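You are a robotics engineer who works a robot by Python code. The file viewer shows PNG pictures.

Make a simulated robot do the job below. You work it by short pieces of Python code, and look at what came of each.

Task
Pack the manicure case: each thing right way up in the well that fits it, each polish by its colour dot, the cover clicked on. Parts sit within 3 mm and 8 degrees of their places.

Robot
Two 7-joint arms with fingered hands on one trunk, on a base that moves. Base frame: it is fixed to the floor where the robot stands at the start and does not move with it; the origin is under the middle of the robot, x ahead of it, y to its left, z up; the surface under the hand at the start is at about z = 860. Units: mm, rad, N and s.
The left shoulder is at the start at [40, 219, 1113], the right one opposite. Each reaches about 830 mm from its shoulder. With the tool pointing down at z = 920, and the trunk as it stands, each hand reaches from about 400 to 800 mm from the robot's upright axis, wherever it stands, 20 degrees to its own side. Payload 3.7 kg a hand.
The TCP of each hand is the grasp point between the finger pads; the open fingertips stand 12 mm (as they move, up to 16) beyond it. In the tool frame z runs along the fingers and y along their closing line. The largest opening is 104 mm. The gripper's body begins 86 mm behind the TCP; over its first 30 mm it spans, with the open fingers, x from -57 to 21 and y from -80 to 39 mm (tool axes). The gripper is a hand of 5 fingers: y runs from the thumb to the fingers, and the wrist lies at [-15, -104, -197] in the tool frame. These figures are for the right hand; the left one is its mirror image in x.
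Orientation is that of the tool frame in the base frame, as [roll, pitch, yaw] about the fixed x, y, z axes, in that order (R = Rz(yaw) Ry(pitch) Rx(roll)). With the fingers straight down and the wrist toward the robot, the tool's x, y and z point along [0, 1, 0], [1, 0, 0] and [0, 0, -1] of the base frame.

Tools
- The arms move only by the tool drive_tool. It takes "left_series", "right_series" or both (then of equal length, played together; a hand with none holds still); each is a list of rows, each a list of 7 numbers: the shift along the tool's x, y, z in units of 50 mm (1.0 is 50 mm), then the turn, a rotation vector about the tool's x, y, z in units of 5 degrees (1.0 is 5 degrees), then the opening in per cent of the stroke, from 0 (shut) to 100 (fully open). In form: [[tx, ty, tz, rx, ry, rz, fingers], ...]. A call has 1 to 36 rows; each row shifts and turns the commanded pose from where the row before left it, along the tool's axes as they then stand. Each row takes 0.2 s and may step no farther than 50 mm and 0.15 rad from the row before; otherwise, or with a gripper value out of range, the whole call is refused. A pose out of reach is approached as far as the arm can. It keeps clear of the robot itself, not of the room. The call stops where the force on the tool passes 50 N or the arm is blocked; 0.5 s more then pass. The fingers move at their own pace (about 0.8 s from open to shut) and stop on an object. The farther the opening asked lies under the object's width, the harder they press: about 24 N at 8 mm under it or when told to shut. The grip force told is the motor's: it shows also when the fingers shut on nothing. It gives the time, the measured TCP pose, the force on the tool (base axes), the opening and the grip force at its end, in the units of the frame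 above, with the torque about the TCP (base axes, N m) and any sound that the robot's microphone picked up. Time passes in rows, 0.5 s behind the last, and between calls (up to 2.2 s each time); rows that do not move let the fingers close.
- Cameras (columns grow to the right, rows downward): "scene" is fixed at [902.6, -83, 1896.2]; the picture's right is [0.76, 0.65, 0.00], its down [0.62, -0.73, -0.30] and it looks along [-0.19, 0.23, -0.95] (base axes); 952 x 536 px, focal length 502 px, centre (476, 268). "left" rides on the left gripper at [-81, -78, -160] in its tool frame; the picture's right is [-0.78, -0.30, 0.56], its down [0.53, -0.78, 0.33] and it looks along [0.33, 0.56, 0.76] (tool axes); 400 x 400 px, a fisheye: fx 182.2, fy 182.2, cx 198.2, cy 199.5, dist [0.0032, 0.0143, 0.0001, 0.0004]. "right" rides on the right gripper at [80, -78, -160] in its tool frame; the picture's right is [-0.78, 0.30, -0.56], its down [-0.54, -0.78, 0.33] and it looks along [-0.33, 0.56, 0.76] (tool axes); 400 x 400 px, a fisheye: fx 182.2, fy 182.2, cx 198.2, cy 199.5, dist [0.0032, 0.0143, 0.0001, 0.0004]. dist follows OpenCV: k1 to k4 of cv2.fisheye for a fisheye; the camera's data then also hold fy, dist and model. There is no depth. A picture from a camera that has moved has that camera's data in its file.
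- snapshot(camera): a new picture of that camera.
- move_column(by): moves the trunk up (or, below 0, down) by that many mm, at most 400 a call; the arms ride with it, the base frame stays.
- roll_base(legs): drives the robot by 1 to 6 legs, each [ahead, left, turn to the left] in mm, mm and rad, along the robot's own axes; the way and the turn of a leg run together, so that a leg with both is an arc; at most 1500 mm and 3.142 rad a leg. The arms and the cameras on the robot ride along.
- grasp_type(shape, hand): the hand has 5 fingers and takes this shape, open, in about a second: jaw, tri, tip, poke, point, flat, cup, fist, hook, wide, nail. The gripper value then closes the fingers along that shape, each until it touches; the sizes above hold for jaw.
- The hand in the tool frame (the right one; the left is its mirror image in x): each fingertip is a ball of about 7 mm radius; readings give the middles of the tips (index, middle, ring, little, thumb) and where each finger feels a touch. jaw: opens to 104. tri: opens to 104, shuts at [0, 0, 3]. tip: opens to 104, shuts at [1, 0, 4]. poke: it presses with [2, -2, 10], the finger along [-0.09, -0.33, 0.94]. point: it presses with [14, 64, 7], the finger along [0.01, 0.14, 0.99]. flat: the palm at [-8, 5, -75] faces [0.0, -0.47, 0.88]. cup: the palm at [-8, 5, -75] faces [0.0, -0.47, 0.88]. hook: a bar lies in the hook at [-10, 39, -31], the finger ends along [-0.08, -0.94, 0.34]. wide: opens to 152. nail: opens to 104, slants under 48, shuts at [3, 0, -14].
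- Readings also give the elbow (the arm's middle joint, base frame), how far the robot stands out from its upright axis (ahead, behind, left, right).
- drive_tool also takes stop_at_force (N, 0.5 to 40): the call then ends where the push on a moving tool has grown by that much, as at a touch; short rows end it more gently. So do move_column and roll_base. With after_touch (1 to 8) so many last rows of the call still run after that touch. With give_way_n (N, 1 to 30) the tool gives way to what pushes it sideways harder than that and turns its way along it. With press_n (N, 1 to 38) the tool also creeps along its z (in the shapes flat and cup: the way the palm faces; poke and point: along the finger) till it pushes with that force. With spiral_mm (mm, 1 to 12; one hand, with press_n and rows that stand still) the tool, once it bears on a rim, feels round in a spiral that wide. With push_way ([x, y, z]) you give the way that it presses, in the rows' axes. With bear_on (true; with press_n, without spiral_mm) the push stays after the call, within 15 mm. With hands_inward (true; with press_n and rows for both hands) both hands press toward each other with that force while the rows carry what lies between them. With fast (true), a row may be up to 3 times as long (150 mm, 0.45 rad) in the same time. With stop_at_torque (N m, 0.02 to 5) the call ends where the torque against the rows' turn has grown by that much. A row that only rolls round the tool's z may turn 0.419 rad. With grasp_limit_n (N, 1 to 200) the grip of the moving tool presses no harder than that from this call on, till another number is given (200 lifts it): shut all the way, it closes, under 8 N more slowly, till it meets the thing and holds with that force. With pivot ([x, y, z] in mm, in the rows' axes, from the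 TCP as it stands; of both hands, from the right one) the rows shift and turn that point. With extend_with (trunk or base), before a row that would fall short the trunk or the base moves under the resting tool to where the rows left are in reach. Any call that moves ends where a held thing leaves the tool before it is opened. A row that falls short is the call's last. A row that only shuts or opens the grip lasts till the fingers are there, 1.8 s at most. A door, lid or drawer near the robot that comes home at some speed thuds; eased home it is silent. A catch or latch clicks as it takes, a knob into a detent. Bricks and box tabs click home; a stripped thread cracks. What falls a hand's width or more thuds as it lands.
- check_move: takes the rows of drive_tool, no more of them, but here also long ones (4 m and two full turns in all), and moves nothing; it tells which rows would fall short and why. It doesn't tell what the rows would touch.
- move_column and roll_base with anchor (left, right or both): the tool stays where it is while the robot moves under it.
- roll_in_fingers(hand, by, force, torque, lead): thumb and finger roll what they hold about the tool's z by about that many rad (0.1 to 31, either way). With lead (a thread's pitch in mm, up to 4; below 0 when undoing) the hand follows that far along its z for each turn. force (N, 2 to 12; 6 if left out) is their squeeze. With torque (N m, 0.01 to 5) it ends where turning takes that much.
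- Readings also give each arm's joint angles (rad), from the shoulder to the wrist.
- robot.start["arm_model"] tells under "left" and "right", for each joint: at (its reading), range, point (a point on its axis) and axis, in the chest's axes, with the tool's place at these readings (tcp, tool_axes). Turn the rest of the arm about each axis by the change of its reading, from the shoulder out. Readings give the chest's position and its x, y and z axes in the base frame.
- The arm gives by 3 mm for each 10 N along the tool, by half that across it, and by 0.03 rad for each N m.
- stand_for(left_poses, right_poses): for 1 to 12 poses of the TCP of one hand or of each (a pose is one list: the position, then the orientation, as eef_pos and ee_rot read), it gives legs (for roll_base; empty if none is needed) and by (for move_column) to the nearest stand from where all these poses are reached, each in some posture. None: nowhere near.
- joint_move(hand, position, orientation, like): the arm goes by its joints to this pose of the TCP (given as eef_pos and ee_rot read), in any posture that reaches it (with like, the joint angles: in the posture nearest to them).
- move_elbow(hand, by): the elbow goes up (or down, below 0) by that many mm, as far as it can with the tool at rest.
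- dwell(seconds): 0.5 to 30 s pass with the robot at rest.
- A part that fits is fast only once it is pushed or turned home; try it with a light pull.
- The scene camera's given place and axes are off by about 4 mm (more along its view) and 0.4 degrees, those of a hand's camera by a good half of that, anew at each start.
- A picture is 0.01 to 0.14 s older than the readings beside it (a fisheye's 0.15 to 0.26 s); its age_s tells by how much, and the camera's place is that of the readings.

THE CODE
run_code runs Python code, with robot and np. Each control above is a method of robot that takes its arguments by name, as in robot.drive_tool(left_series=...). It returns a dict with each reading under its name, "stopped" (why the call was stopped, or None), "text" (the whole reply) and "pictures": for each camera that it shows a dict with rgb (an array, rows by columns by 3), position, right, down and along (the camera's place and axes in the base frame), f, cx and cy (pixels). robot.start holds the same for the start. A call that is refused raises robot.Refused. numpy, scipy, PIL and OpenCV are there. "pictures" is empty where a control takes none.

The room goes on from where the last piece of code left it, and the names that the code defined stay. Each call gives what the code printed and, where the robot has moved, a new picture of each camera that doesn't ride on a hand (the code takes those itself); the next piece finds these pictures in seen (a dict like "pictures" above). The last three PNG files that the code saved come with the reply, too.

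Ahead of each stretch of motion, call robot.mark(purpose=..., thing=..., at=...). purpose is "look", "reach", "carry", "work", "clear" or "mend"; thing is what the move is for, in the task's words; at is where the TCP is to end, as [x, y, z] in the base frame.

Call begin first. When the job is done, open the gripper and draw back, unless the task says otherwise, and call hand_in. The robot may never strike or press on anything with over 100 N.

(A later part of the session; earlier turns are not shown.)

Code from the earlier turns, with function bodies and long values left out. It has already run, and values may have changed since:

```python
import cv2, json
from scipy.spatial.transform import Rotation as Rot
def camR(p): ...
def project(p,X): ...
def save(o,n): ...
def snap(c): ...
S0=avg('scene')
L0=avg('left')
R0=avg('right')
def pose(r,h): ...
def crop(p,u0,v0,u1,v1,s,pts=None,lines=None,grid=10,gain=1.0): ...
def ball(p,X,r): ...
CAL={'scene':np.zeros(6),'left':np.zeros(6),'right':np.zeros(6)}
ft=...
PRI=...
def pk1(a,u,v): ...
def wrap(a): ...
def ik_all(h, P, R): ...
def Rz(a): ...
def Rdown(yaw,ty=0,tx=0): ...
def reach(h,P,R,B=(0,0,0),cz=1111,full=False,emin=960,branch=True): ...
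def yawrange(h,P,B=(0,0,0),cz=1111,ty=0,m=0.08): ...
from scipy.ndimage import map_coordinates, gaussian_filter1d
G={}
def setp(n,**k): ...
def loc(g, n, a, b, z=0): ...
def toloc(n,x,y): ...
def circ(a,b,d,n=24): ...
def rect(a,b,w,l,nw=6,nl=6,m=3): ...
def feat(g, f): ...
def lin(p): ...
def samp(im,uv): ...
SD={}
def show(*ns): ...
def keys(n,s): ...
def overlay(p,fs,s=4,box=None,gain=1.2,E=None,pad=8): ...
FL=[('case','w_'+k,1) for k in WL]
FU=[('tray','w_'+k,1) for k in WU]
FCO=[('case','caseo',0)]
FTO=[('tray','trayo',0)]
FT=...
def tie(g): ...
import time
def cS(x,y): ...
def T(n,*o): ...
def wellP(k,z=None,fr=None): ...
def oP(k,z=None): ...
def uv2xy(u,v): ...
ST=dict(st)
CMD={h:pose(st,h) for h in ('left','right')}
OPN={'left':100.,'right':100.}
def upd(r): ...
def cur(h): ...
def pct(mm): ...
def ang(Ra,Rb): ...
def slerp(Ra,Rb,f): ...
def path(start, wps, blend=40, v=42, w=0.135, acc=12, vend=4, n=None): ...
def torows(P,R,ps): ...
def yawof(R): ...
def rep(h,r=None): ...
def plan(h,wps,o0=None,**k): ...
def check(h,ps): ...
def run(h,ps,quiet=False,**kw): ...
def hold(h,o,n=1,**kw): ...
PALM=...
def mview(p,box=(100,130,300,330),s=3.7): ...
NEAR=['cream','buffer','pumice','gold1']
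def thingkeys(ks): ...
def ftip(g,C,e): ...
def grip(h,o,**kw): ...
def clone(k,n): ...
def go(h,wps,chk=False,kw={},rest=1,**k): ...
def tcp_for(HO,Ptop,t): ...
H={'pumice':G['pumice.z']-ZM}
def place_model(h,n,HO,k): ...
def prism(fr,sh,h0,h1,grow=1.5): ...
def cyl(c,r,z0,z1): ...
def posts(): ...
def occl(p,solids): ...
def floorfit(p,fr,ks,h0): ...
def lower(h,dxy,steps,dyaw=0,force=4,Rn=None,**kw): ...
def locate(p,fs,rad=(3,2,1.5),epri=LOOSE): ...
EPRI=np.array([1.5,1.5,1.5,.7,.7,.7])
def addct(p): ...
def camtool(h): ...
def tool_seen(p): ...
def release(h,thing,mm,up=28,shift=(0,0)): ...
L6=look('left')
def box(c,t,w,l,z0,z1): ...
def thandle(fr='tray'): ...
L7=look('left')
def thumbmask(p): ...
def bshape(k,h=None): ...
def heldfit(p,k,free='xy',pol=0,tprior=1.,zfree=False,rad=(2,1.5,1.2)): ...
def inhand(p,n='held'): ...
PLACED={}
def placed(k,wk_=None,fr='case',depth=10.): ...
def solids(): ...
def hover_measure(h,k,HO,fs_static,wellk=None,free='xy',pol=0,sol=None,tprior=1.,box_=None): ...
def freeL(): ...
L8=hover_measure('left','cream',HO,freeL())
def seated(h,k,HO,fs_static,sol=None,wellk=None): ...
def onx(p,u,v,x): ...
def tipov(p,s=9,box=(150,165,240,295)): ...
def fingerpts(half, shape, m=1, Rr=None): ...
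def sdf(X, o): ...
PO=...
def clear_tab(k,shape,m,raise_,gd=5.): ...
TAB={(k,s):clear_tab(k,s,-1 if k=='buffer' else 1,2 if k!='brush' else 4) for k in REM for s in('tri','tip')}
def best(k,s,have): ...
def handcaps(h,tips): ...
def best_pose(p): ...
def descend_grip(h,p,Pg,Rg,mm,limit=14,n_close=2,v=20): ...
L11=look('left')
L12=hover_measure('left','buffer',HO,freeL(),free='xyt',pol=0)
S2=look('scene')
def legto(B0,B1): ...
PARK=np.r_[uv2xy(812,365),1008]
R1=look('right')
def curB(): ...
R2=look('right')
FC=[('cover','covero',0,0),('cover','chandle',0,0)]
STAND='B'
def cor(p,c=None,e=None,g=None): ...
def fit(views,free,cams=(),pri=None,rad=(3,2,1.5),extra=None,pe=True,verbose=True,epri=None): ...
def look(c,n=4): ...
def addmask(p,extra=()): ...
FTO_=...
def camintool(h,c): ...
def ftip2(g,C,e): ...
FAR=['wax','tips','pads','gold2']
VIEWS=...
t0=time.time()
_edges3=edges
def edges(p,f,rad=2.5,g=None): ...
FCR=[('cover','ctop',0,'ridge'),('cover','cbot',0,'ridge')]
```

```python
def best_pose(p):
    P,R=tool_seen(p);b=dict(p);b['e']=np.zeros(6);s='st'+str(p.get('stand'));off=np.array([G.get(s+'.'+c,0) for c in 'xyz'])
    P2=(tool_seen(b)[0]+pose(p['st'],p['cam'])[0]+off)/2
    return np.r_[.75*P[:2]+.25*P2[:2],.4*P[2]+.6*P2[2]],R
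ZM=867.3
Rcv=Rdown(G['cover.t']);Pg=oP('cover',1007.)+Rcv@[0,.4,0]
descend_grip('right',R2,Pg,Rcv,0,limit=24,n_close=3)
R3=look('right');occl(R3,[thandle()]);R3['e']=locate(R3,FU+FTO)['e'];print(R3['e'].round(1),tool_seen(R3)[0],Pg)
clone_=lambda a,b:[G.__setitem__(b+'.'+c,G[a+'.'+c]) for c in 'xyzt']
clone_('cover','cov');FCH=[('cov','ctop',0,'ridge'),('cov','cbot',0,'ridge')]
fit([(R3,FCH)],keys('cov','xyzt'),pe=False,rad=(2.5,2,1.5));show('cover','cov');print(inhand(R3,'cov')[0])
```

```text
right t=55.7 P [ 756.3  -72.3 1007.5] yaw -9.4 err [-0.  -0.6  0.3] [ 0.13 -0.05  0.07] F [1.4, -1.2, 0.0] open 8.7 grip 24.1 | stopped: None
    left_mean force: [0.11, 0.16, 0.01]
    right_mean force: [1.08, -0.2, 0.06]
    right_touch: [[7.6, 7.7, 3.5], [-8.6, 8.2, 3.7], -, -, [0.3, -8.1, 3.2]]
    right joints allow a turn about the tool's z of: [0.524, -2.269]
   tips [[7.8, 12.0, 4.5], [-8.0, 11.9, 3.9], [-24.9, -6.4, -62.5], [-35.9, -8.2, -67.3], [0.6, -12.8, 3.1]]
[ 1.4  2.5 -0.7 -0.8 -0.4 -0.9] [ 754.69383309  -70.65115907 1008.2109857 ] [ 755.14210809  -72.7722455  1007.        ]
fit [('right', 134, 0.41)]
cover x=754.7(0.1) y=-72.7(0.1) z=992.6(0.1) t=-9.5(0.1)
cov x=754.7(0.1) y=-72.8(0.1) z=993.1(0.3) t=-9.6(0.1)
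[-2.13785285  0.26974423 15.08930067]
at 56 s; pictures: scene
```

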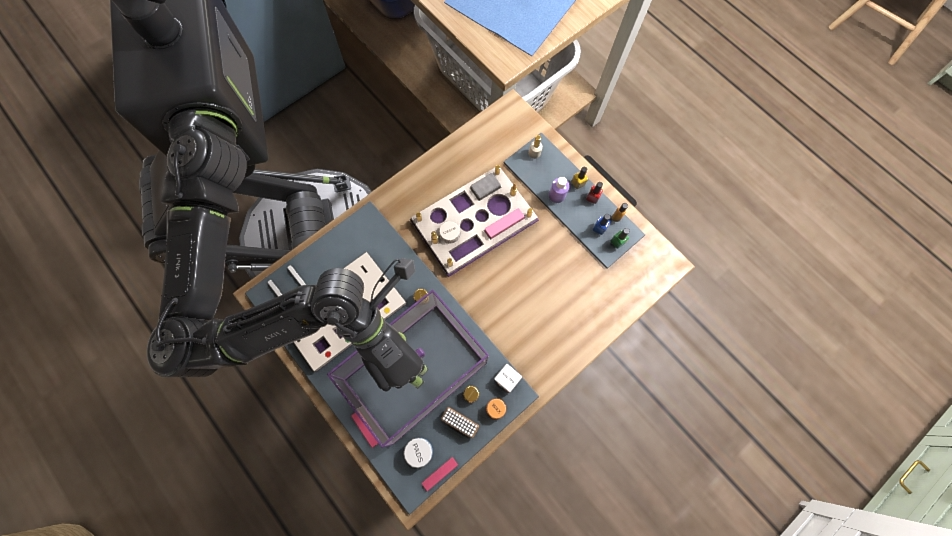

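```python
P,R=cur('right');Q=np.r_[PARK[:2]+[1.9,2],1012]
robot.mark(purpose='carry',thing='cover',at=(Q-[0,0,8]).tolist())
go('right',[(P+[0,0,62],R),(np.r_[Q[:2],1066],R),(Q,R)],blend=[22,25],chk=True,v=34,acc=8,vend=2,rest=2)
print(ST['right_fingertips'],ST['right_moment'])
R4=look('right');occl(R4,solids());R4['e']=locate(R4,freeL())['e'];print(R4['e'].round(1))
P,R=tool_seen(R4);X=P+R@inhand(R3,'cov')[0];setp('cov',x=X[0],y=X[1],z=X[2],t=yawof(R))
save(overlay(R4,FCH+freeL(),3.2,box=(0,0,400,400)),'a.png')
```

```text
right t=60.0 P [ 863.6  227.6 1009.3] yaw -9.4 err [ 0.2  1.1 -2.7] [-0.31 -0.12 -0.  ] F [0.0, 0.0, -4.7] open 7.9 grip 24.2 | stopped: None
    left_mean force: [-0.11, 0.28, 0.2]
    right_mean force: [-0.03, 0.12, -4.12]
    right_touch: [[7.4, 8.0, 4.5], [-7.6, 7.4, 4.0], -, -, [0.0, -8.8, 3.7]]
    right joints allow a turn about the tool's z of: [0.524, -1.396]
[[7.8, 12.0, 4.5], [-8.5, 10.5, 4.0], [-24.9, -4.3, -65.4], [-36.6, -5.6, -70.5], [0.6, -12.8, 3.1]] [0.02, -0.02, 0.03]
[ 0.5  1.9  1.6  1.8 -1.3 -0.8]
at 60 s; pictures: scene, a.png
```

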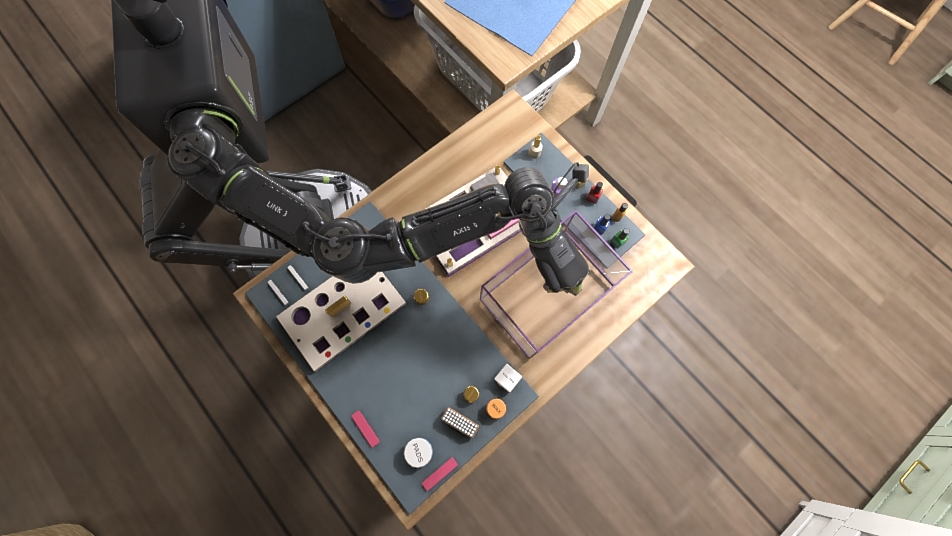

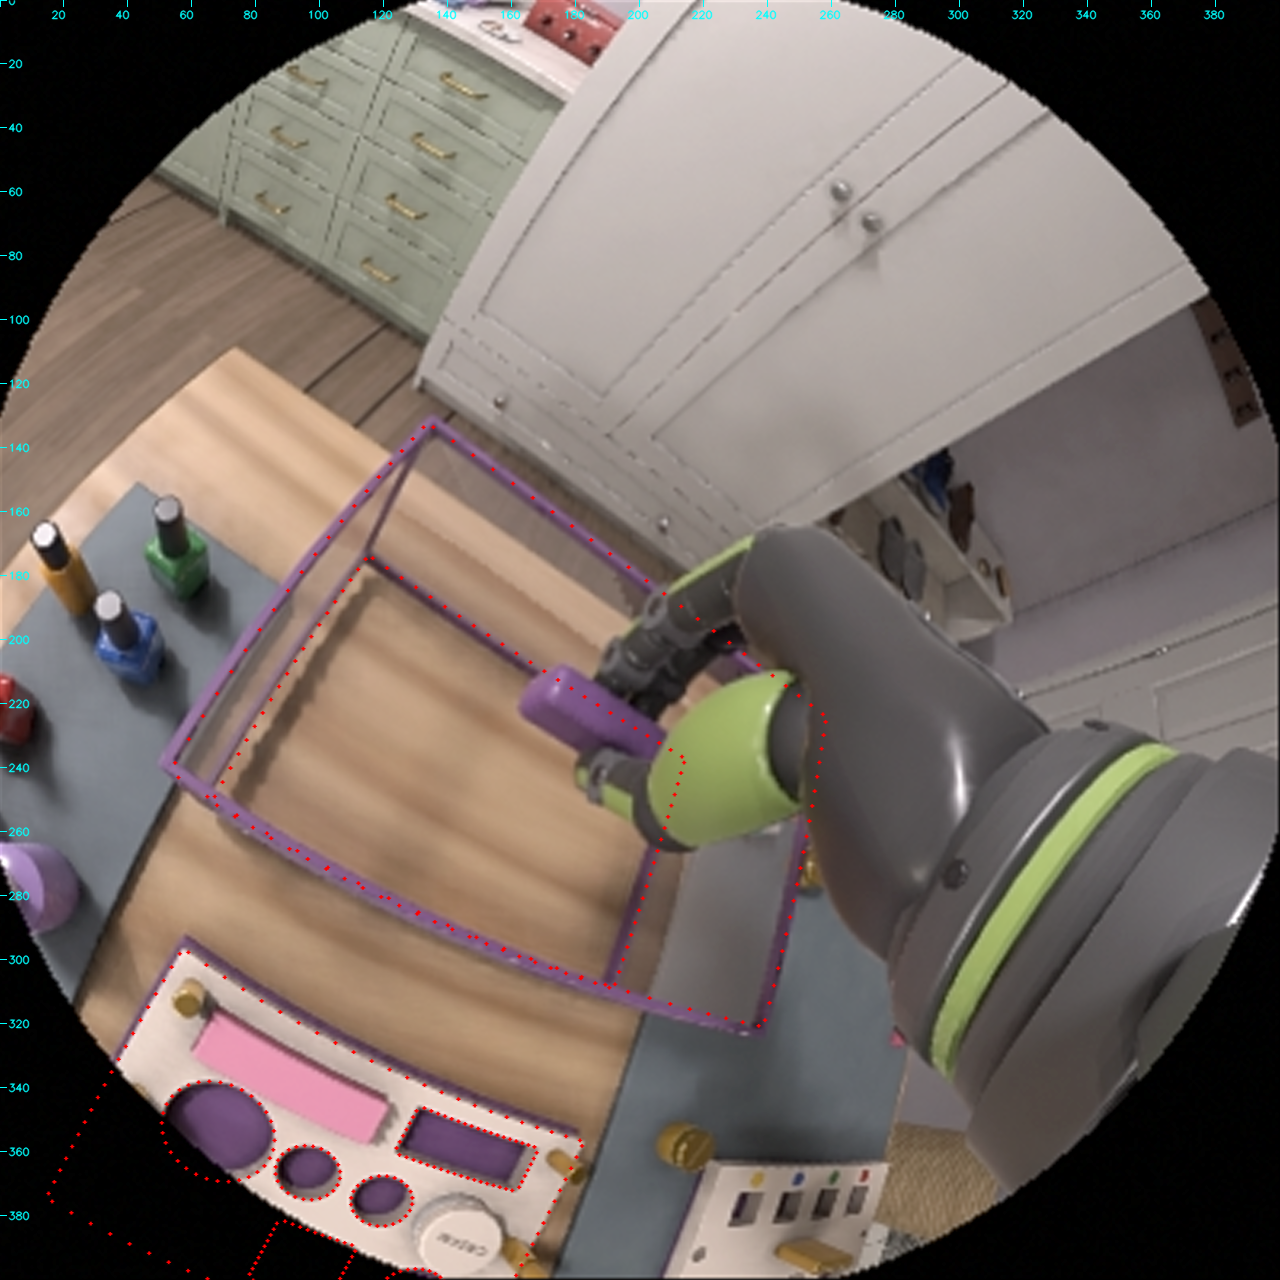

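```python
r=lower('right',(0,0),[2,2,1.5,1.5,1.5,1.5],force=3)
R5=look('right');occl(R5,solids());R5['e']=locate(R5,freeL())['e'];print(R5['e'].round(1),tool_seen(R5)[0])
G['cov.z']-=6
fit([(R5,FCH)],keys('cov','xyzt'),pe=False,rad=(2.5,2,1.5));show('cov');print(inhand(R5,'cov')[0])
```

```text
right t=61.6 P [ 864.1  225.5 1001.4] yaw -9.4 err [ 0.5 -2.1  2.1] [0. 0. 0.] F [0.3, -0.1, -5.1] open 7.9 grip 23.7 | stopped: None
    right_touch: [[7.6, 8.5, 3.8], [-8.3, 6.4, 4.1], -, -, [-0.4, -7.8, 2.2]]
    right joints allow a turn about the tool's z of: [0.524, -1.396]
[ 0.5  1.2  0.9  1.7 -0.8 -1.3] [ 862.441041    226.11344365 1002.43627636]
fit [('right', 133, 0.71)]
cov x=861.6(0.1) y=224.6(0.1) z=986.7(0.3) t=-10.5(0.1)
[-1.65562111 -0.64868543 15.74668027]
at 62 s; pictures: scene
```

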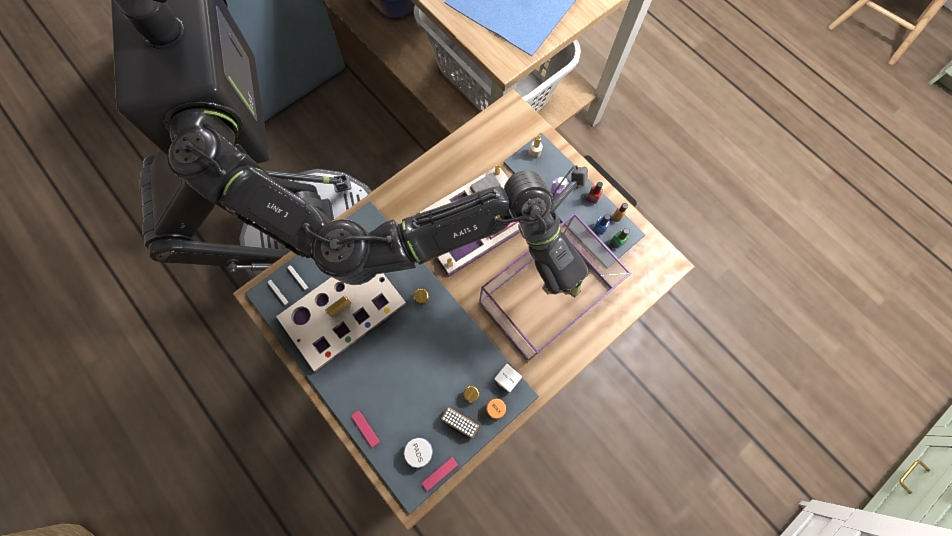

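```python
r=lower('right',(0,0),[1,1,1,1,1,1],force=3)
R5=look('right');occl(R5,solids());R5['e']=locate(R5,freeL())['e'];print(R5['e'].round(1),tool_seen(R5)[0])
G['cov.z']-=1.5
fit([(R5,FCH)],keys('cov','xyzt'),pe=False,rad=(2.5,2,1.5));show('cov');print(inhand(R5,'cov')[0])
```

```text
right t=63.2 P [ 864.4  226.7 1000.1] yaw -9.4 err [0.3 1.2 4.7] [-0.11  0.02  0.  ] F [0.3, 0.0, -3.7] open 7.8 grip 23.7 | stopped: stopped in row 5 (right hand): the force on the tool changed by as much as was asked; the commanded pose now lies on the row's line, as far along as the tool got
    right_touch: [[7.6, 6.3, 4.1], [-8.2, 6.7, 3.8], -, -, [0.1, -8.7, 3.1]]
    right joints allow a turn about the tool's z of: [0.524, -1.396]
    stopped in row 5 (right hand): the force on the tool changed by as much as was asked; the commanded pose now lies on the row's line, as far along as the tool got
[ 0.5  0.2  0.2  0.9  0.9 -1. ] [ 862.70371254  226.01021698 1001.32505686]
fit [('right', 133, 0.73)]
cov x=862.5(0.2) y=224.4(0.1) z=986.0(0.3) t=-10.9(0.1)
[-1.63937806 -0.06486582 15.28623255]
at 63 s; pictures: scene
```

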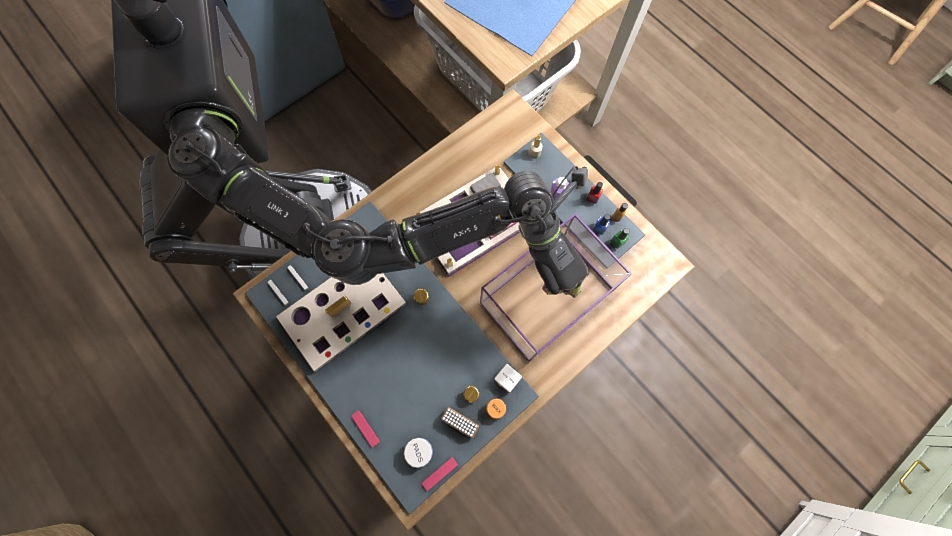

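```python
def room(k,s,have):
    opts,t=TAB[k,s];c=np.min([t[j] for j in have]+[t['post']],0);return [(o[0],o[1],float(round(x,1))) for o,x in zip(opts,c) if x>3.5]
print(room('wax','tri',['cream','pumice','buffer']))
print(room('gold1','tri',['cream','pumice','buffer','wax','tips']))
print(room('gold2','tri',['cream','pumice','buffer','wax','tips','gold1']))
print(room('gold2','tri',['cream','pumice','buffer','wax','tips','gold1','brush']))
print(room('gold2','tip',['cream','pumice','buffer','wax','tips','gold1','brush']))
print(room('pads','tip',['cream','pumice','buffer','wax','tips','gold1']))
print(room('gold1','tip',['cream','pumice','buffer','wax','tips','pads']))
B=curB()
for k in ('wax','tips'): print(k,yawrange('right',oP(k,890),B,1114,m=.12),yawrange('right',wellP(k,895),B,1114,m=.12),yawrange('right',wellP(k,960),B,1114,m=.12))
```

```text
[(-75, 0, 3.9), (-70, 0, 6.4), (-65, 0, 6.7), (-60, 0, 4.3), (95, 0, 5.4), (100, 0, 8.3), (105, 0, 11.3), (110, 0, 14.3), (115, 0, 15.6), (120, 0, 12.8), (125, 0, 10.4), (130, 0, 8.4), (135, 0, 6.2), (140, 0, 3.6)]
[(-120, 0, 5.0), (-115, 0, 6.8), (-110, 0, 8.6), (-105, 0, 10.6), (-100, 0, 12.6), (-95, 0, 14.4), (-90, 0, 16.3), (-85, 0, 14.4), (-80, 0, 12.5), (-75, 0, 10.4), (-70, 0, 8.3), (-65, 0, 6.3), (-60, 0, 4.4), (55, 0, 3.5), (60, 0, 4.9), (65, 0, 6.5), (70, 0, 8.3), (75, 0, 10.1), (80, 0, 12.0), (85, 0, 13.8), (90, 0, 15.6), (95, 0, 15.7), (100, 0, 13.7), (105, 0, 11.8), (110, 0, 10.0), (115, 0, 8.4), (120, 0, 6.9), (125, 0, 5.5), (130, 0, 4.4), (135, 0, 3.7), (140, 0, 3.7)]
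[(20, 0, 5.0), (25, 0, 5.5), (30, 0, 4.0)]
[]
[(-150, 0, 3.6), (30, 0, 4.7), (35, 0, 4.1)]
[(-125, 0, 5.4), (-55, 0, 4.2), (55, 0, 6.0), (125, 0, 4.5)]
[]
wax [(-60, 50)] [(-180, -105), (-50, 175)] [(-180, -110), (-60, 175)]
tips [(-65, 65)] [(-180, -115), (-65, 175)] [(-180, -125), (-70, 175)]
at 63 s; pictures: none, as the robot has not moved
```

```python
release('right','cover',30,up=34)
def soff(): s='st'+STAND;return np.array([G[s+'.x'],G[s+'.y'],G[s+'.z']])
Rw=Rdown(-12)
robot.mark(purpose='reach',thing='wax tin',at=oP('wax',G['wax.z']-2).tolist())
P,R=cur('right');W=oP('wax')-soff()
go('right',[(np.r_[W[:2]+[-12,0],1045],Rw,pct(50)),(np.r_[W[:2],930],Rw)],blend=[70],chk=True,vend=2,rest=2)
R6=look('right')
fsF=[FT[k] for k in ['gold2','wax','tips','pads','gold1']]
save(overlay(R6,fsF+FCH+FU+[FT['brush'],FT['fileA'],FT['fileB']],3.2,box=(0,0,400,400)),'a.png')
save(crop(cor(R6),170,250,290,340,10,gain=1.3),'b.png')
```

```text
right t=65.1 P [ 864.4  226.8 1034.4] yaw -9.4 err [0.  0.1 0.3] [ 0.13  0.09 -0.  ] F [-0.1, 0.2, 0.1] open 31.2 grip 0.1 | stopped: None
    right joints allow a turn about the tool's z of: [0.524, -1.396]
right t=68.0 P [926.6 -25.3 930.1] yaw -12.0 err [ 0.6 -1.5  0.1] [-0.2  -0.11  0.04] F [0.5, -0.5, -1.0] open 49.0 grip 0.1 | stopped: None
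    left_mean force: [-0.55, 0.02, -0.26]
    right_mean force: [0.26, -0.03, 0.16]
    right joints allow a turn about the tool's z of: [0.873, -1.047]
at 68 s; pictures: scene, a.png, b.png
```

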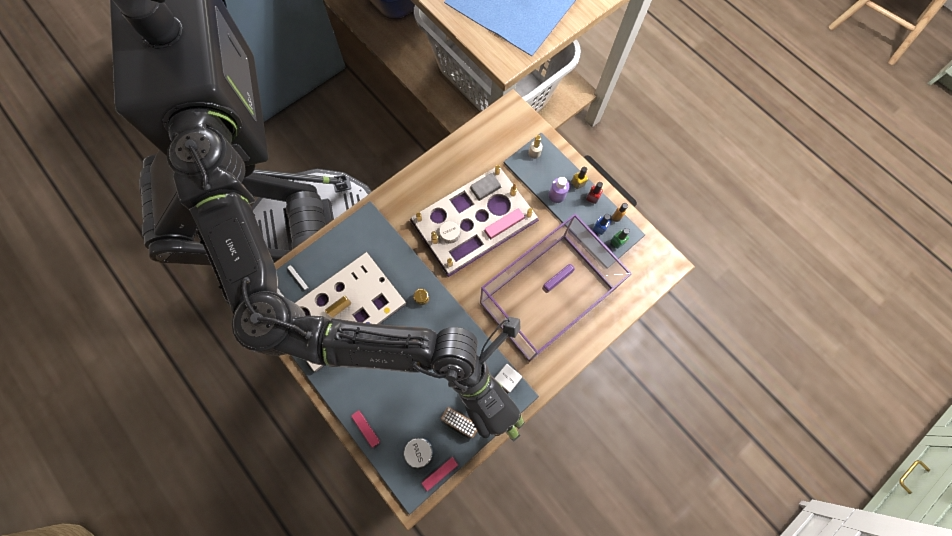

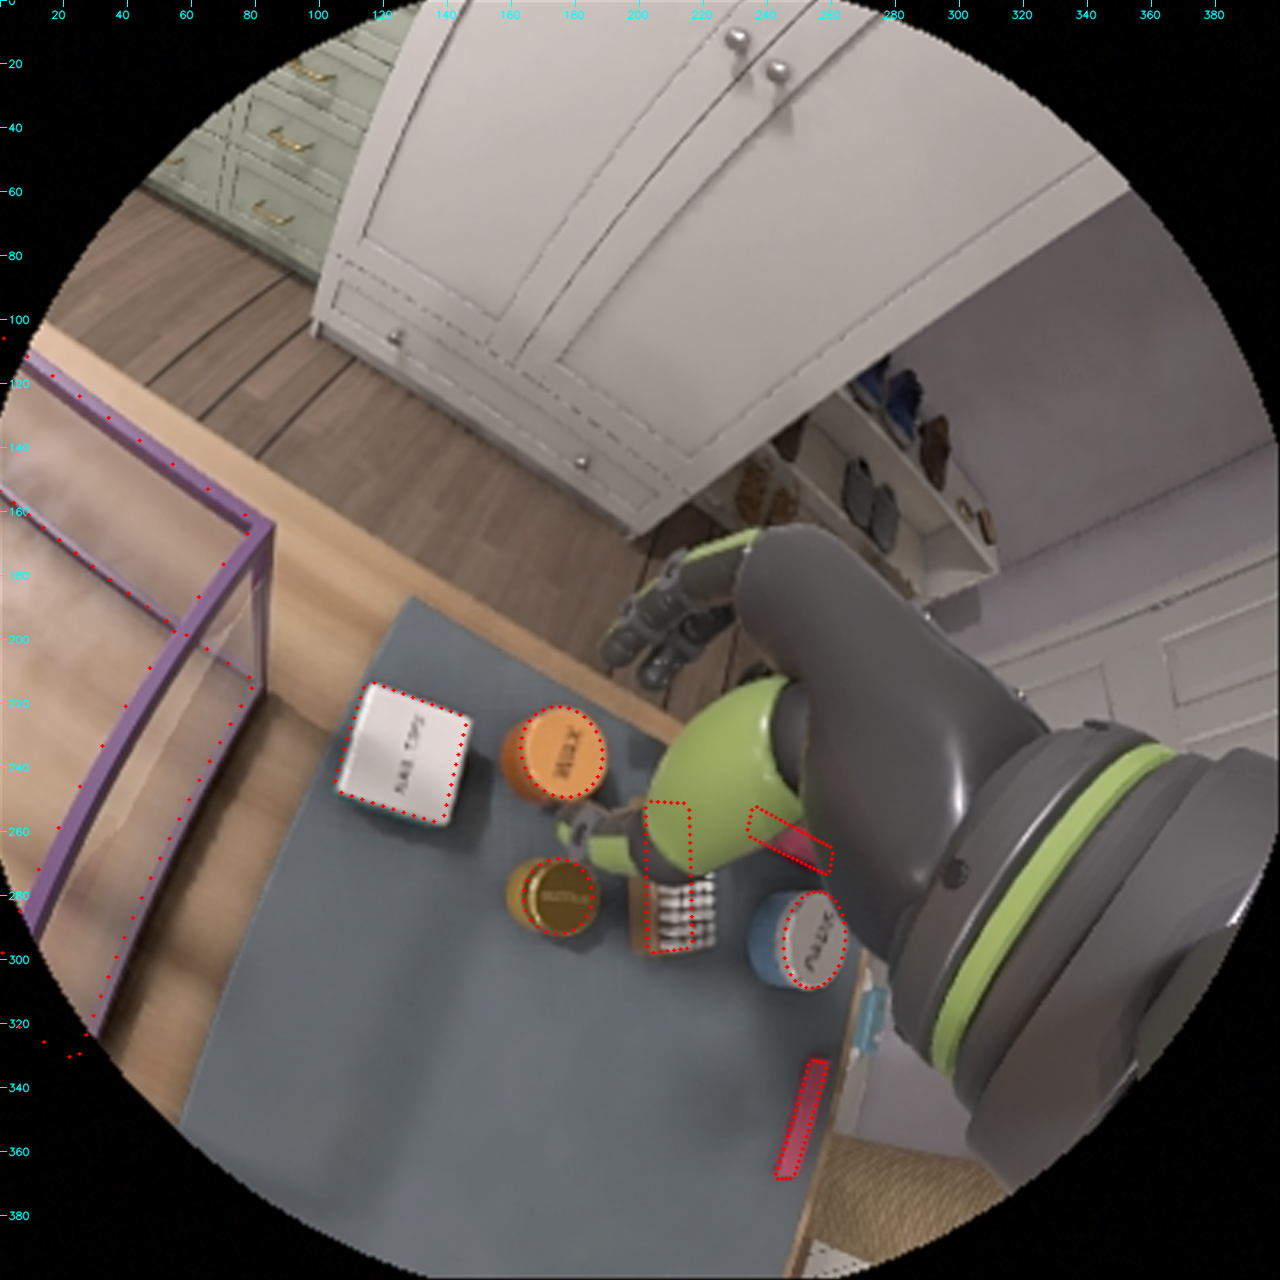

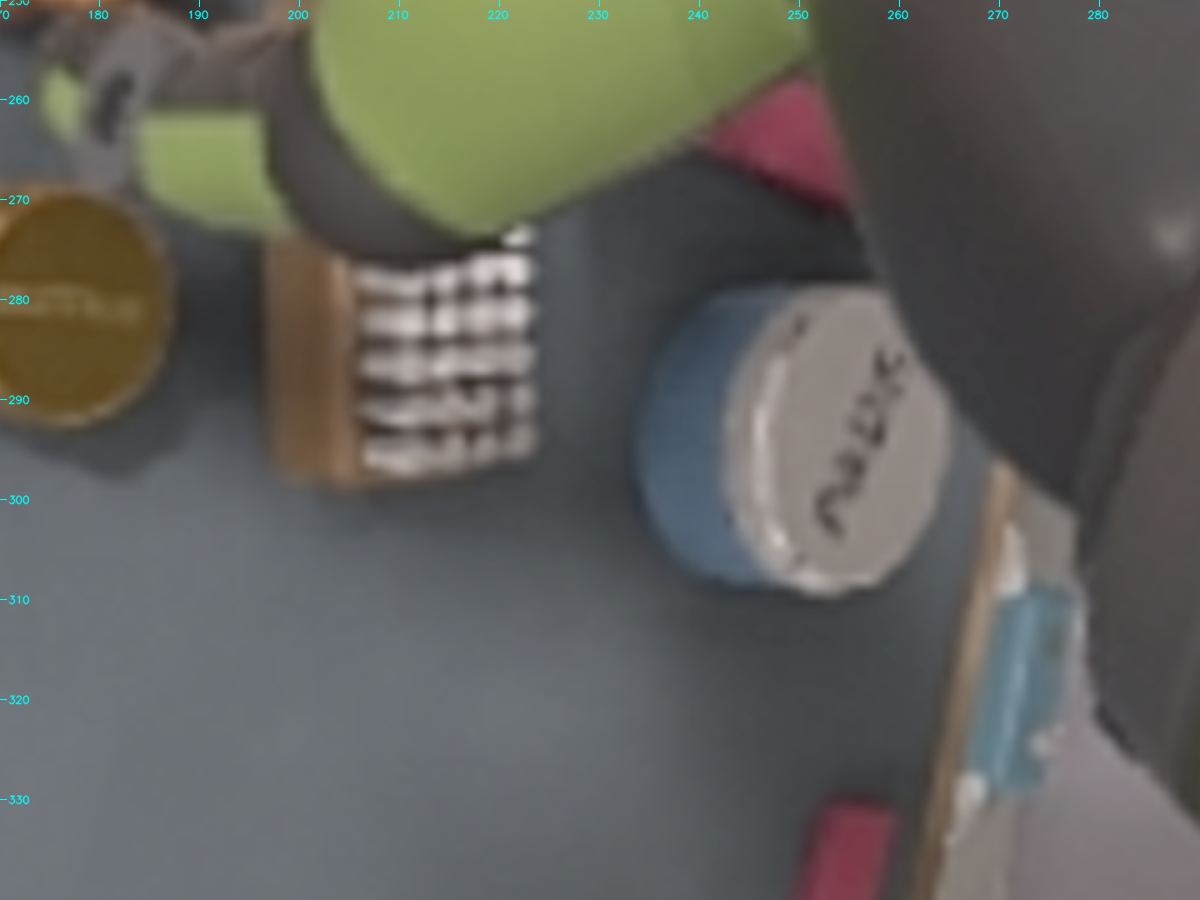

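```python
S3=look('scene')
FT['fileA']=('fileA','s_fileA',0,(-1,.5,.5));FT['fileB']=('fileB','s_fileB',0,(-1,.5,.5))
for k in ('fileA','fileB'): G[k+'.z']=ZM+3.5
VR=[(S0,[FT[k] for k in FAR+['fileA']]),(S3,[FT[k] for k in ['fileB','gold1']]),(R0,[FT[k] for k in ['wax','tips','pads']]),(L0,[FT[k] for k in ['wax','tips','gold2']]),(R2,[FT[k] for k in ['gold1','gold2','wax','tips']]),(R6,[FT[k] for k in FAR+['fileB']])]
for p in (R0,L0,R2): p['e_keep']=p['e'].copy()
def fitloc(views,free,loose,**k):
    # only the views in loose get their own pose correction
    vs=[]
    for p,fs in views:
        if any(p is q for q in loose): vs.append((p,fs))
        else:
            q=dict(cor(p));q['cam']='scene';q['stand']=None;vs.append((uncal(q,p),fs))
    return fit(vs,free,**k)
def uncal(q,p):
    # freeze a corrected view so that cor() leaves it as it is
    q=dict(q);q['e']=-CAL['scene'];q['cam']='scene';return q
fitloc(VR,thingkeys(FAR+['gold1'])+keys('fileA','xyt')+keys('fileB','xyzt')+keys('s_fileA','wl')+keys('s_fileB','wl'),[R6],rad=(2,1.5))
print(R6['e'].round(1));show(*FAR,'gold1','fileA','fileB',*['s_'+k for k in FAR+['gold1','fileA','fileB']])
for k in FAR+['gold1']: H[k]=G[k+'.z']-ZM
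print(H)
def cyl_y(w): return .5*((w/2+5.3)-np.sqrt((w/2+5.3)**2-9**2))+.2
Pg=oP('wax',G['wax.z']-6.5+4)-Rw@[0,cyl_y(35.6),0]
descend_grip('right',R6,Pg,Rw,35.6-12,limit=14)
R7=look('right');fsS=[FT[k] for k in ['gold2','tips','pads','fileB']];R7['e']=locate(R7,fsS,epri=np.array([2,2,2,2,2,2.]))['e'];print(R7['e'].round(1),tool_seen(R7)[0],Pg)
clone('wax','held');fs=heldfit(R7,'wax',pol=(-1,0,.6));show('wax')
print(inhand(R7)[0],inhand(R7,'heldB')[0])
save(overlay(R7,fs+fsS[:2],8,gain=1.4),'a.png')
```

```text
fit [('scene', 168, 0.2), ('scene', 92, 0.32), ('scene', 101, 0.36), ('scene', 89, 0.38), ('scene', 122, 0.45), ('right', 145, 0.31)]
[ 0.5 -1.   0.5 -1.1 -0.6 -0.2]
wax x=924.2(0.2) y=-23.9(0.2) z=893.2(0.4) t=0.0(0.0)
tips x=905.1(0.2) y=35.7(0.2) z=893.1(0.4) t=-0.2(0.4)
pads x=862.2(0.2) y=-180.2(0.3) z=894.1(0.5) t=0.0(0.0)
gold2 x=868.9(0.3) y=-34.5(0.3) z=891.0(0.6) t=0.0(0.0)
gold1 x=663.0(0.3) y=48.3(0.3) z=893.3(2.2) t=0.0(0.0)
fileA x=918.1(0.3) y=-184.6(0.5) z=870.8(0.5) t=-11.1(0.5)
fileB x=753.5(0.4) y=-215.9(0.3) z=870.4(0.7) t=77.1(0.4)
s_wax w=35.6(0.3)
s_tips w=39.2(0.3) l=39.6(0.3)
s_pads w=51.4(0.4)
s_gold2 w=29.2(0.4)
s_gold1 w=28.7(0.3)
s_fileA w=73.4(1.0) l=17.3(0.5)
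s_fileB w=73.4(0.8) l=18.1(0.4)
{'pumice': 22.0, 'cream': 27.0, 'buffer': np.float64(24.080211245618433), 'gold1': np.float64(25.951762940887647), 'wax': np.float64(25.906201187682882), 'tips': np.float64(25.76388497995606), 'pads': np.float64(26.75631492737068), 'gold2': np.float64(23.6503223410308)}
right t=70.7 P [924.9 -23.1 890.7] yaw -12.0 err [-0.6  1.4 -0.9] [-0.03 -0.05  0.  ] F [0.7, 0.5, -0.2] open 30.8 grip 14.7 | stopped: None
    left_mean force: [0.11, -0.24, 0.09]
    right_mean force: [0.0, 0.24, 0.01]
    right_touch: [[7.0, 17.4, 3.7], [-6.6, 17.9, 3.8], -, -, [-1.3, -18.3, 3.4]]
    right joints allow a turn about the tool's z of: [0.873, -1.222]
   tips [[8.8, 22.5, 3.5], [-8.1, 21.6, 4.9], [-24.5, -6.6, -62.2], [-35.8, -7.3, -67.3], [-0.4, -23.2, 3.2]]
[ 1.1 -1.4  3.8  0.1 -1.2 -0. ] [922.49939343 -23.21022654 890.21806678] [923.10396439 -23.67306293 890.70620119]
  edge points [38, 16]
held x=923.2(0.2) y=-23.5(0.2) z=893.2(0.0) t=0.0(0.4)
heldB x=923.9(0.3) y=-24.3(0.2) z=893.2(0.0) t=0.0(0.4)
wax x=924.2(0.2) y=-23.9(0.2) z=893.2(0.4) t=0.0(0.0)
[-0.18335873  0.73525776 -2.9872516 ] [-0.80693133  1.63223507 -2.98638483]
at 71 s; pictures: scene, a.png
```

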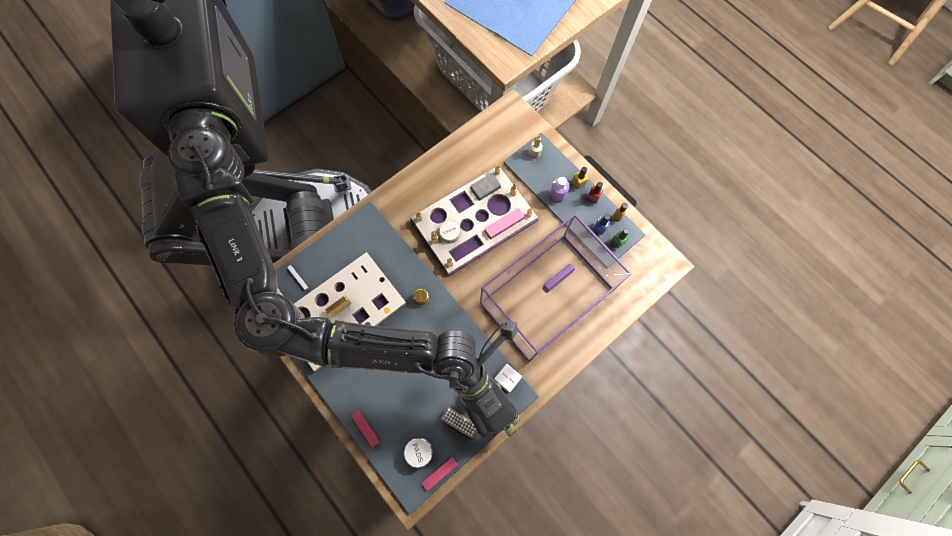

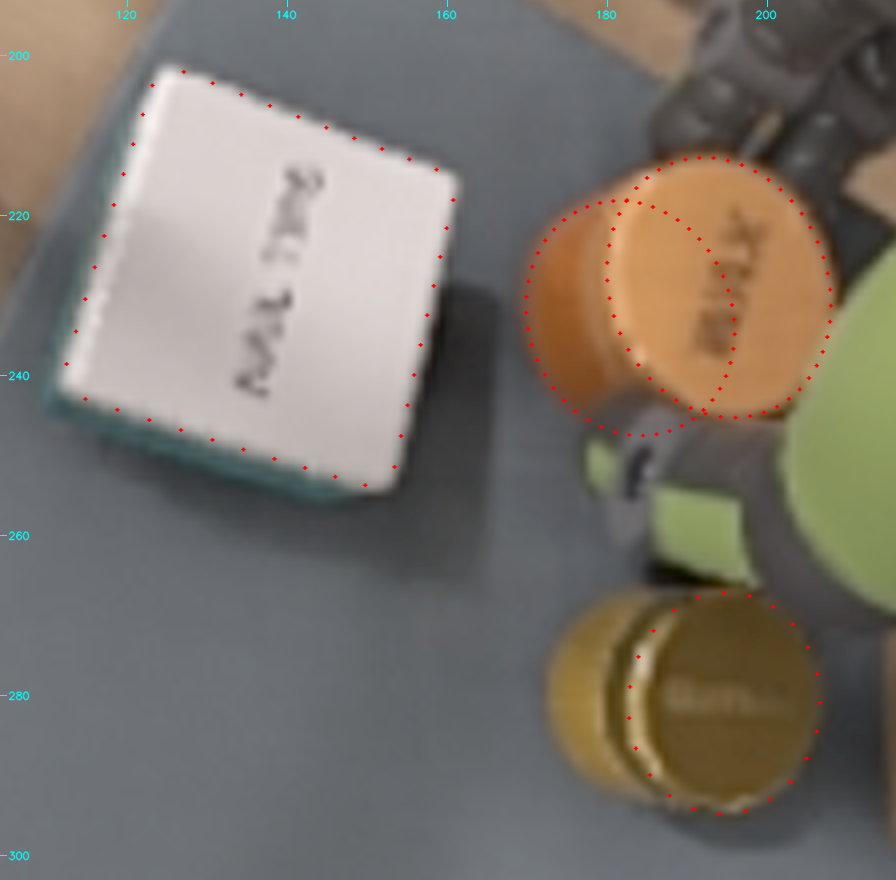

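```python
H['gold1']=H['gold2']=23.7;H['wax']=25.5
ONMAT=['gold1','gold2','tips','pads','brush']
BOT={'green':(904.5,418.5,934,26),'blue':(856,418.5,934,26),'oil':(869,464.5,933,21),'remover':(736,421,941,38),'base':(631,473,936,28),'red':(799.5,471,934,26),'yellow':(753,479,934,26)}
BOTLEFT=list(BOT);TRAYFR='tray';COVFR='cov';EXTRA={}
def world():
    O={}
    for k in ONMAT: O[k]=(G[k+'.x'],G[k+'.y'],G[k+'.z']+(9 if k=='brush' else 0),G[k+'.t'],G['s_'+k+'.w']+(4 if k=='brush' else 0),G.get('s_'+k+'.l'))
    for k,(n,_) in PLACED.items(): O[n]=(G[n+'.x'],G[n+'.y'],G[n+'.z'],G[n+'.t'],G['s_'+k+'.w'],G.get('s_'+k+'.l'))
    z=G['case.z'];O['case']=(G['case.x'],G['case.y'],z,G['case.t'],238,158)
    for i,q in enumerate(PO): X=loc(G,'case',q[1],q[0]);O['post%d'%i]=(X[0],X[1],z+q[2],0,q[4],None)
    f=TRAYFR;O['tray']=(G[f+'.x'],G[f+'.y'],G[f+'.z'],G[f+'.t'],224,140);O['thandle']=(G[f+'.x'],G[f+'.y'],G[f+'.z']+41,G[f+'.t'],48,11)
    f=COVFR;O['cover']=(G[f+'.x'],G[f+'.y'],G[f+'.z']+1,G[f+'.t'],240,161);O['chandle']=(G[f+'.x'],G[f+'.y'],G[f+'.z']+25,G[f+'.t'],68,15)
    for k in BOTLEFT: b=BOT[k];O[k+'cap']=(b[0],b[1],b[2],0,20 if k=='remover' else 13,None);O[k+'body']=(b[0],b[1],b[2]-(14 if k=='remover' else 24),0,b[3]*(1.3 if b[3]==26 else 1),None)
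    O['table']=(707,145,ZM,-9.6,792,590);O.update(EXTRA);return O
def handpts(h,o,shape):
    m=1 if h=='right' else -1;P,R=fingerpts(o*1.04/2+7,shape,m)
    ex=[(x*m,y,z,r) for x in(-38,-17,4) for y,z,r in((18,-88,20),(-5,-112,22),(-35,-112,22))]+[(-15*m,-62,-140,42),(-15*m,-104,-197,52),(80*m,-78,-160,14),(86*m,-89,-175,24)]
    ex=np.array(ex,float);return np.vstack([P,ex[:,:3]]),np.r_[R,ex[:,3]]
def clearance(h,ps,heldpts=None,skip=(),shape=None,n=4):
    O={k:v for k,v in world().items() if k not in skip};best={}
    shape=shape or ('tri' if ST[h+'_shape']=='tri' else 'tip');pp=[(*CMD[h],OPN[h])]+list(ps)
    for i in range(len(pp)-1):
        for f in (1/3,2/3,1):
            P=pp[i][0]*(1-f)+pp[i+1][0]*f+soff();R=slerp(pp[i][1],pp[i+1][1],f);Q,r=handpts(h,max(pp[i+1][2],0),shape)
            X=P+Q@R.T
            for k,o in O.items():
                d=(sdf(X,o)-r).min()
                if d<best.get(k,(1e9,))[0]: best[k]=(round(float(d),1),i)
                if heldpts is not None and k!='table':
                    d=sdf(P+heldpts@R.T,o).min()
                    if d<best.get('held-'+k,(1e9,))[0]: best['held-'+k]=(round(float(d),1),i)
    return sorted(best.items(),key=lambda a:a[1][0])[:n+2]
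def heldpts(k,HO):
    g={'q.x':0,'q.y':0,'q.z':0,'q.t':0,'s_'+k+'.w':G['s_'+k+'.w']}
    if 's_'+k+'.l' in G: g['s_'+k+'.l']=G['s_'+k+'.l']
    X=feat(g,('q','s_'+k,0))[0];X=np.vstack([X,X-[0,0,H[k]]]);return HO[0]+X@HO[1].T
def go(h,wps,chk=True,kw={},rest=2,hp=None,skip=(),dry=False,minclear=2.,vend=2,**k):
    CMD[h]=cur(h);ps=plan(h,[(np.array(w[0],float)-soff(),)+tuple(w[1:]) for w in wps],vend=vend,**k);ps+=[ps[-1]]*rest
    c=clearance(h,ps,hp,skip);print('rows',len(ps),'clearance',c)
    t=check(h,ps)
    if not t.startswith('every row is in reach'): print(t);raise RuntimeError('reach')
    if c[0][1][0]<minclear: raise RuntimeError('clearance')
    if dry: return ps
    return run(h,ps,**kw)
def here(h): P,R=cur(h);return P+soff(),R
def hold_yaw(HO0,R_pick,yaw_place):
    # round things: choose the thing's frame so that the tool has this heading at the well
    return (np.array(HO0,float),Rdown(yaw_place).T@Rz(np.radians(G['case.t'])))
HO=hold_yaw([-.2,.6,-3.],None,G['case.t']+105)
Pt,Rt=tcp_for(HO,wellP('wax',G['case.z']+7+H['wax']),G['case.t'])
robot.mark(purpose='carry',thing='wax tin',at=(Pt-[0,0,17]).tolist())
P,R=here('right')
go('right',[(np.r_[P[:2],960],R),((715,10,965),Rdown(35)),(np.r_[Pt[:2],968],Rt),(Pt,Rt)],blend=[45,100,35],hp=heldpts('wax',HO))
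print(ST['right_joint angles'],ST['right_elbow'])
R8=hover_measure('right','wax',HO,freeL(),pol=(-.3,.3,1))
```

```text
rows 21 clearance [('held-case', (7.0, 18)), ('held-creamP', (10.5, 17)), ('gold2', (13.3, 0)), ('table', (14.7, 0)), ('post0', (14.8, 18)), ('held-post7', (17.5, 15))]
right t=75.7 P [570.8 210.2 911.9] yaw 88.3 err [1.  1.2 1.8] [ 0.15  0.11 -0.3 ] F [-0.7, -1.2, -0.4] open 30.7 grip 14.1 | stopped: None
    left_mean force: [0.06, -0.05, 0.05]
    right_mean force: [-0.16, 0.03, 0.19]
    right_touch: [[6.3, 18.8, 4.4], [-8.3, 17.4, 3.3], -, -, [-0.8, -17.1, 3.1]]
    right joints allow a turn about the tool's z of: [2.618, -3.142]
[1.522, 1.482, -1.541, 2.091, 1.55, -0.909, 0.016] [558.0, -188.6, 1112.7]
  edge points [15, 1]
held x=571.1(0.3) y=212.2(0.3) z=916.4(0.0) t=-16.8(0.4)
heldB x=570.8(0.7) y=212.4(0.9) z=916.4(0.0) t=-16.8(0.4)
view err [-0.2  1.9 -0.7  1.8  0.3 -0.1] tool [569.5 210.7 913.4]
well [568.2 209.5 880.3] | to go: by grip model [-1.61 -1.84] by top [-2.96 -2.74] by bottom [-2.68 -2.91] | bottom above rim 10.6 yaw model -16.8 seen -16.8
at 76 s; pictures: scene, a.png
```

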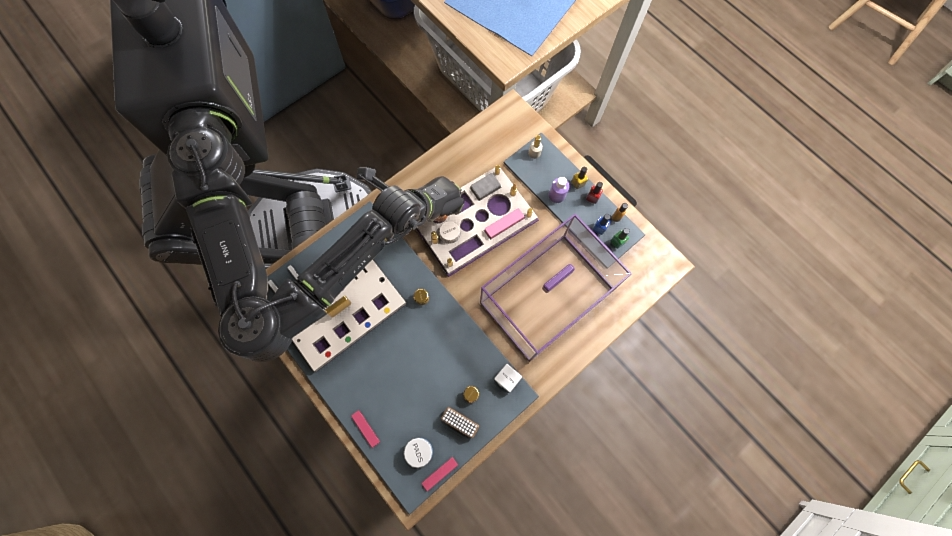

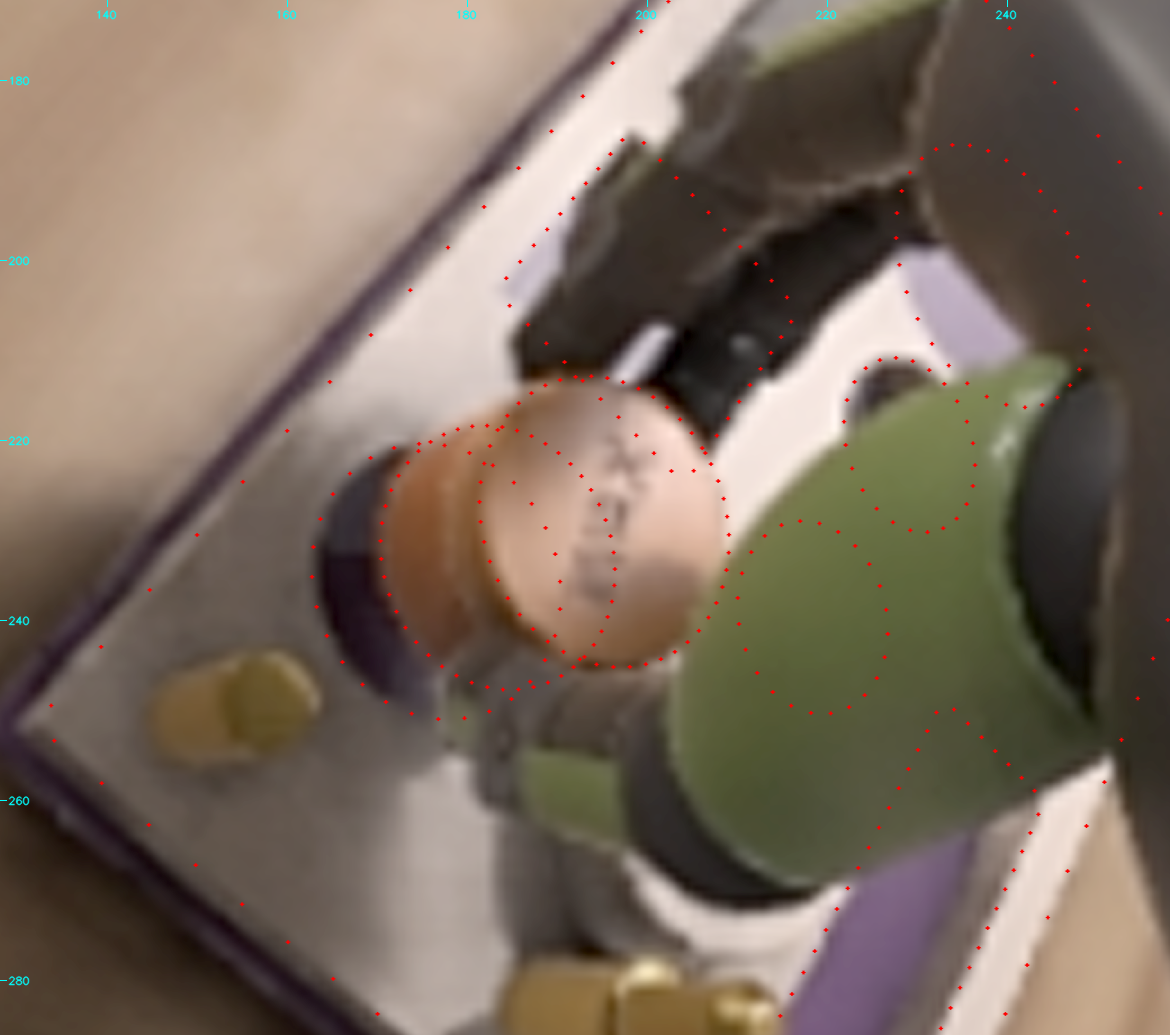

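```python
LOOSE=np.array([2,2,2,1.1,1.1,1.1])
def locate(p,fs,rad=(3,2,1.5),epri=None):
    q=dict(p);q['epri']=LOOSE if epri is None else epri;ex=None
    if epri is None:
        h=p['cam'];Pr=pose(p['st'],h)[0]+soff()
        def ex(g,C,e):
            b=dict(q);b['e']=e[id(q)];return (tool_seen(b)[0]-Pr)/1.2
    fit([(q,fs)],[],rad=rad,verbose=False,extra=ex);return q
def hover_measure(h,k,HO,fs_static,wellk=None,free='xy',pol=0,sol=None,tprior=1.,box_=None,p=None):
    p=p or look(h)
    def model():
        P,R=tool_seen(p);X=P+R@HO[0];Ro=R@HO[1];setp('held',x=X[0],y=X[1],z=X[2],t=np.degrees(np.arctan2(Ro[1,0],Ro[0,0])))
    model();occl(p,(sol or solids)()+[prism('held','s_'+k,0,-H[k])])
    p['e']=locate(p,fs_static)['e'];model();m=oP('held');t0=G['held.t']
    fs=heldfit(p,k,free,pol,tprior);W=wellP(wellk or k)
    print('view err',p['e'].round(1),'tool',tool_seen(p)[0].round(1),'read',here(h)[0].round(1))
    print('well',W.round(1),'| to go: by grip model',(W-m)[:2].round(2),'by top',(W-oP('held'))[:2].round(2),'by bottom',(W-oP('heldB'))[:2].round(2),'| bottom above rim %.1f'%(m[2]-H[k]-W[2]),'yaw model %.1f seen %.1f'%(t0,G['held.t']))
    c=project(cor(p),m-[0,0,H[k]/2])
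    save(overlay(p,fs_static+fs,9,box=box_ or (int(c[0])-60,int(c[1])-60,int(c[0])+60,int(c[1])+55),gain=1.4),'a.png')
    return p
R8=hover_measure('right','wax',HO,freeL(),pol=0,p=R8)
```

```text
edge points [23, 13]
held x=570.8(0.3) y=211.5(0.2) z=916.2(0.0) t=-16.8(0.4)
heldB x=570.8(0.2) y=212.0(0.4) z=916.2(0.0) t=-16.8(0.4)
view err [-0.3  2.  -0.8  1.7  0.3  0. ] tool [569.6 210.7 913.2] read [568.9 210.1 911.6]
well [568.2 209.5 880.3] | to go: by grip model [-1.65 -1.87] by top [-2.62 -2.03] by bottom [-2.6  -2.54] | bottom above rim 10.4 yaw model -16.8 seen -16.8
at 76 s; pictures: a.png
```

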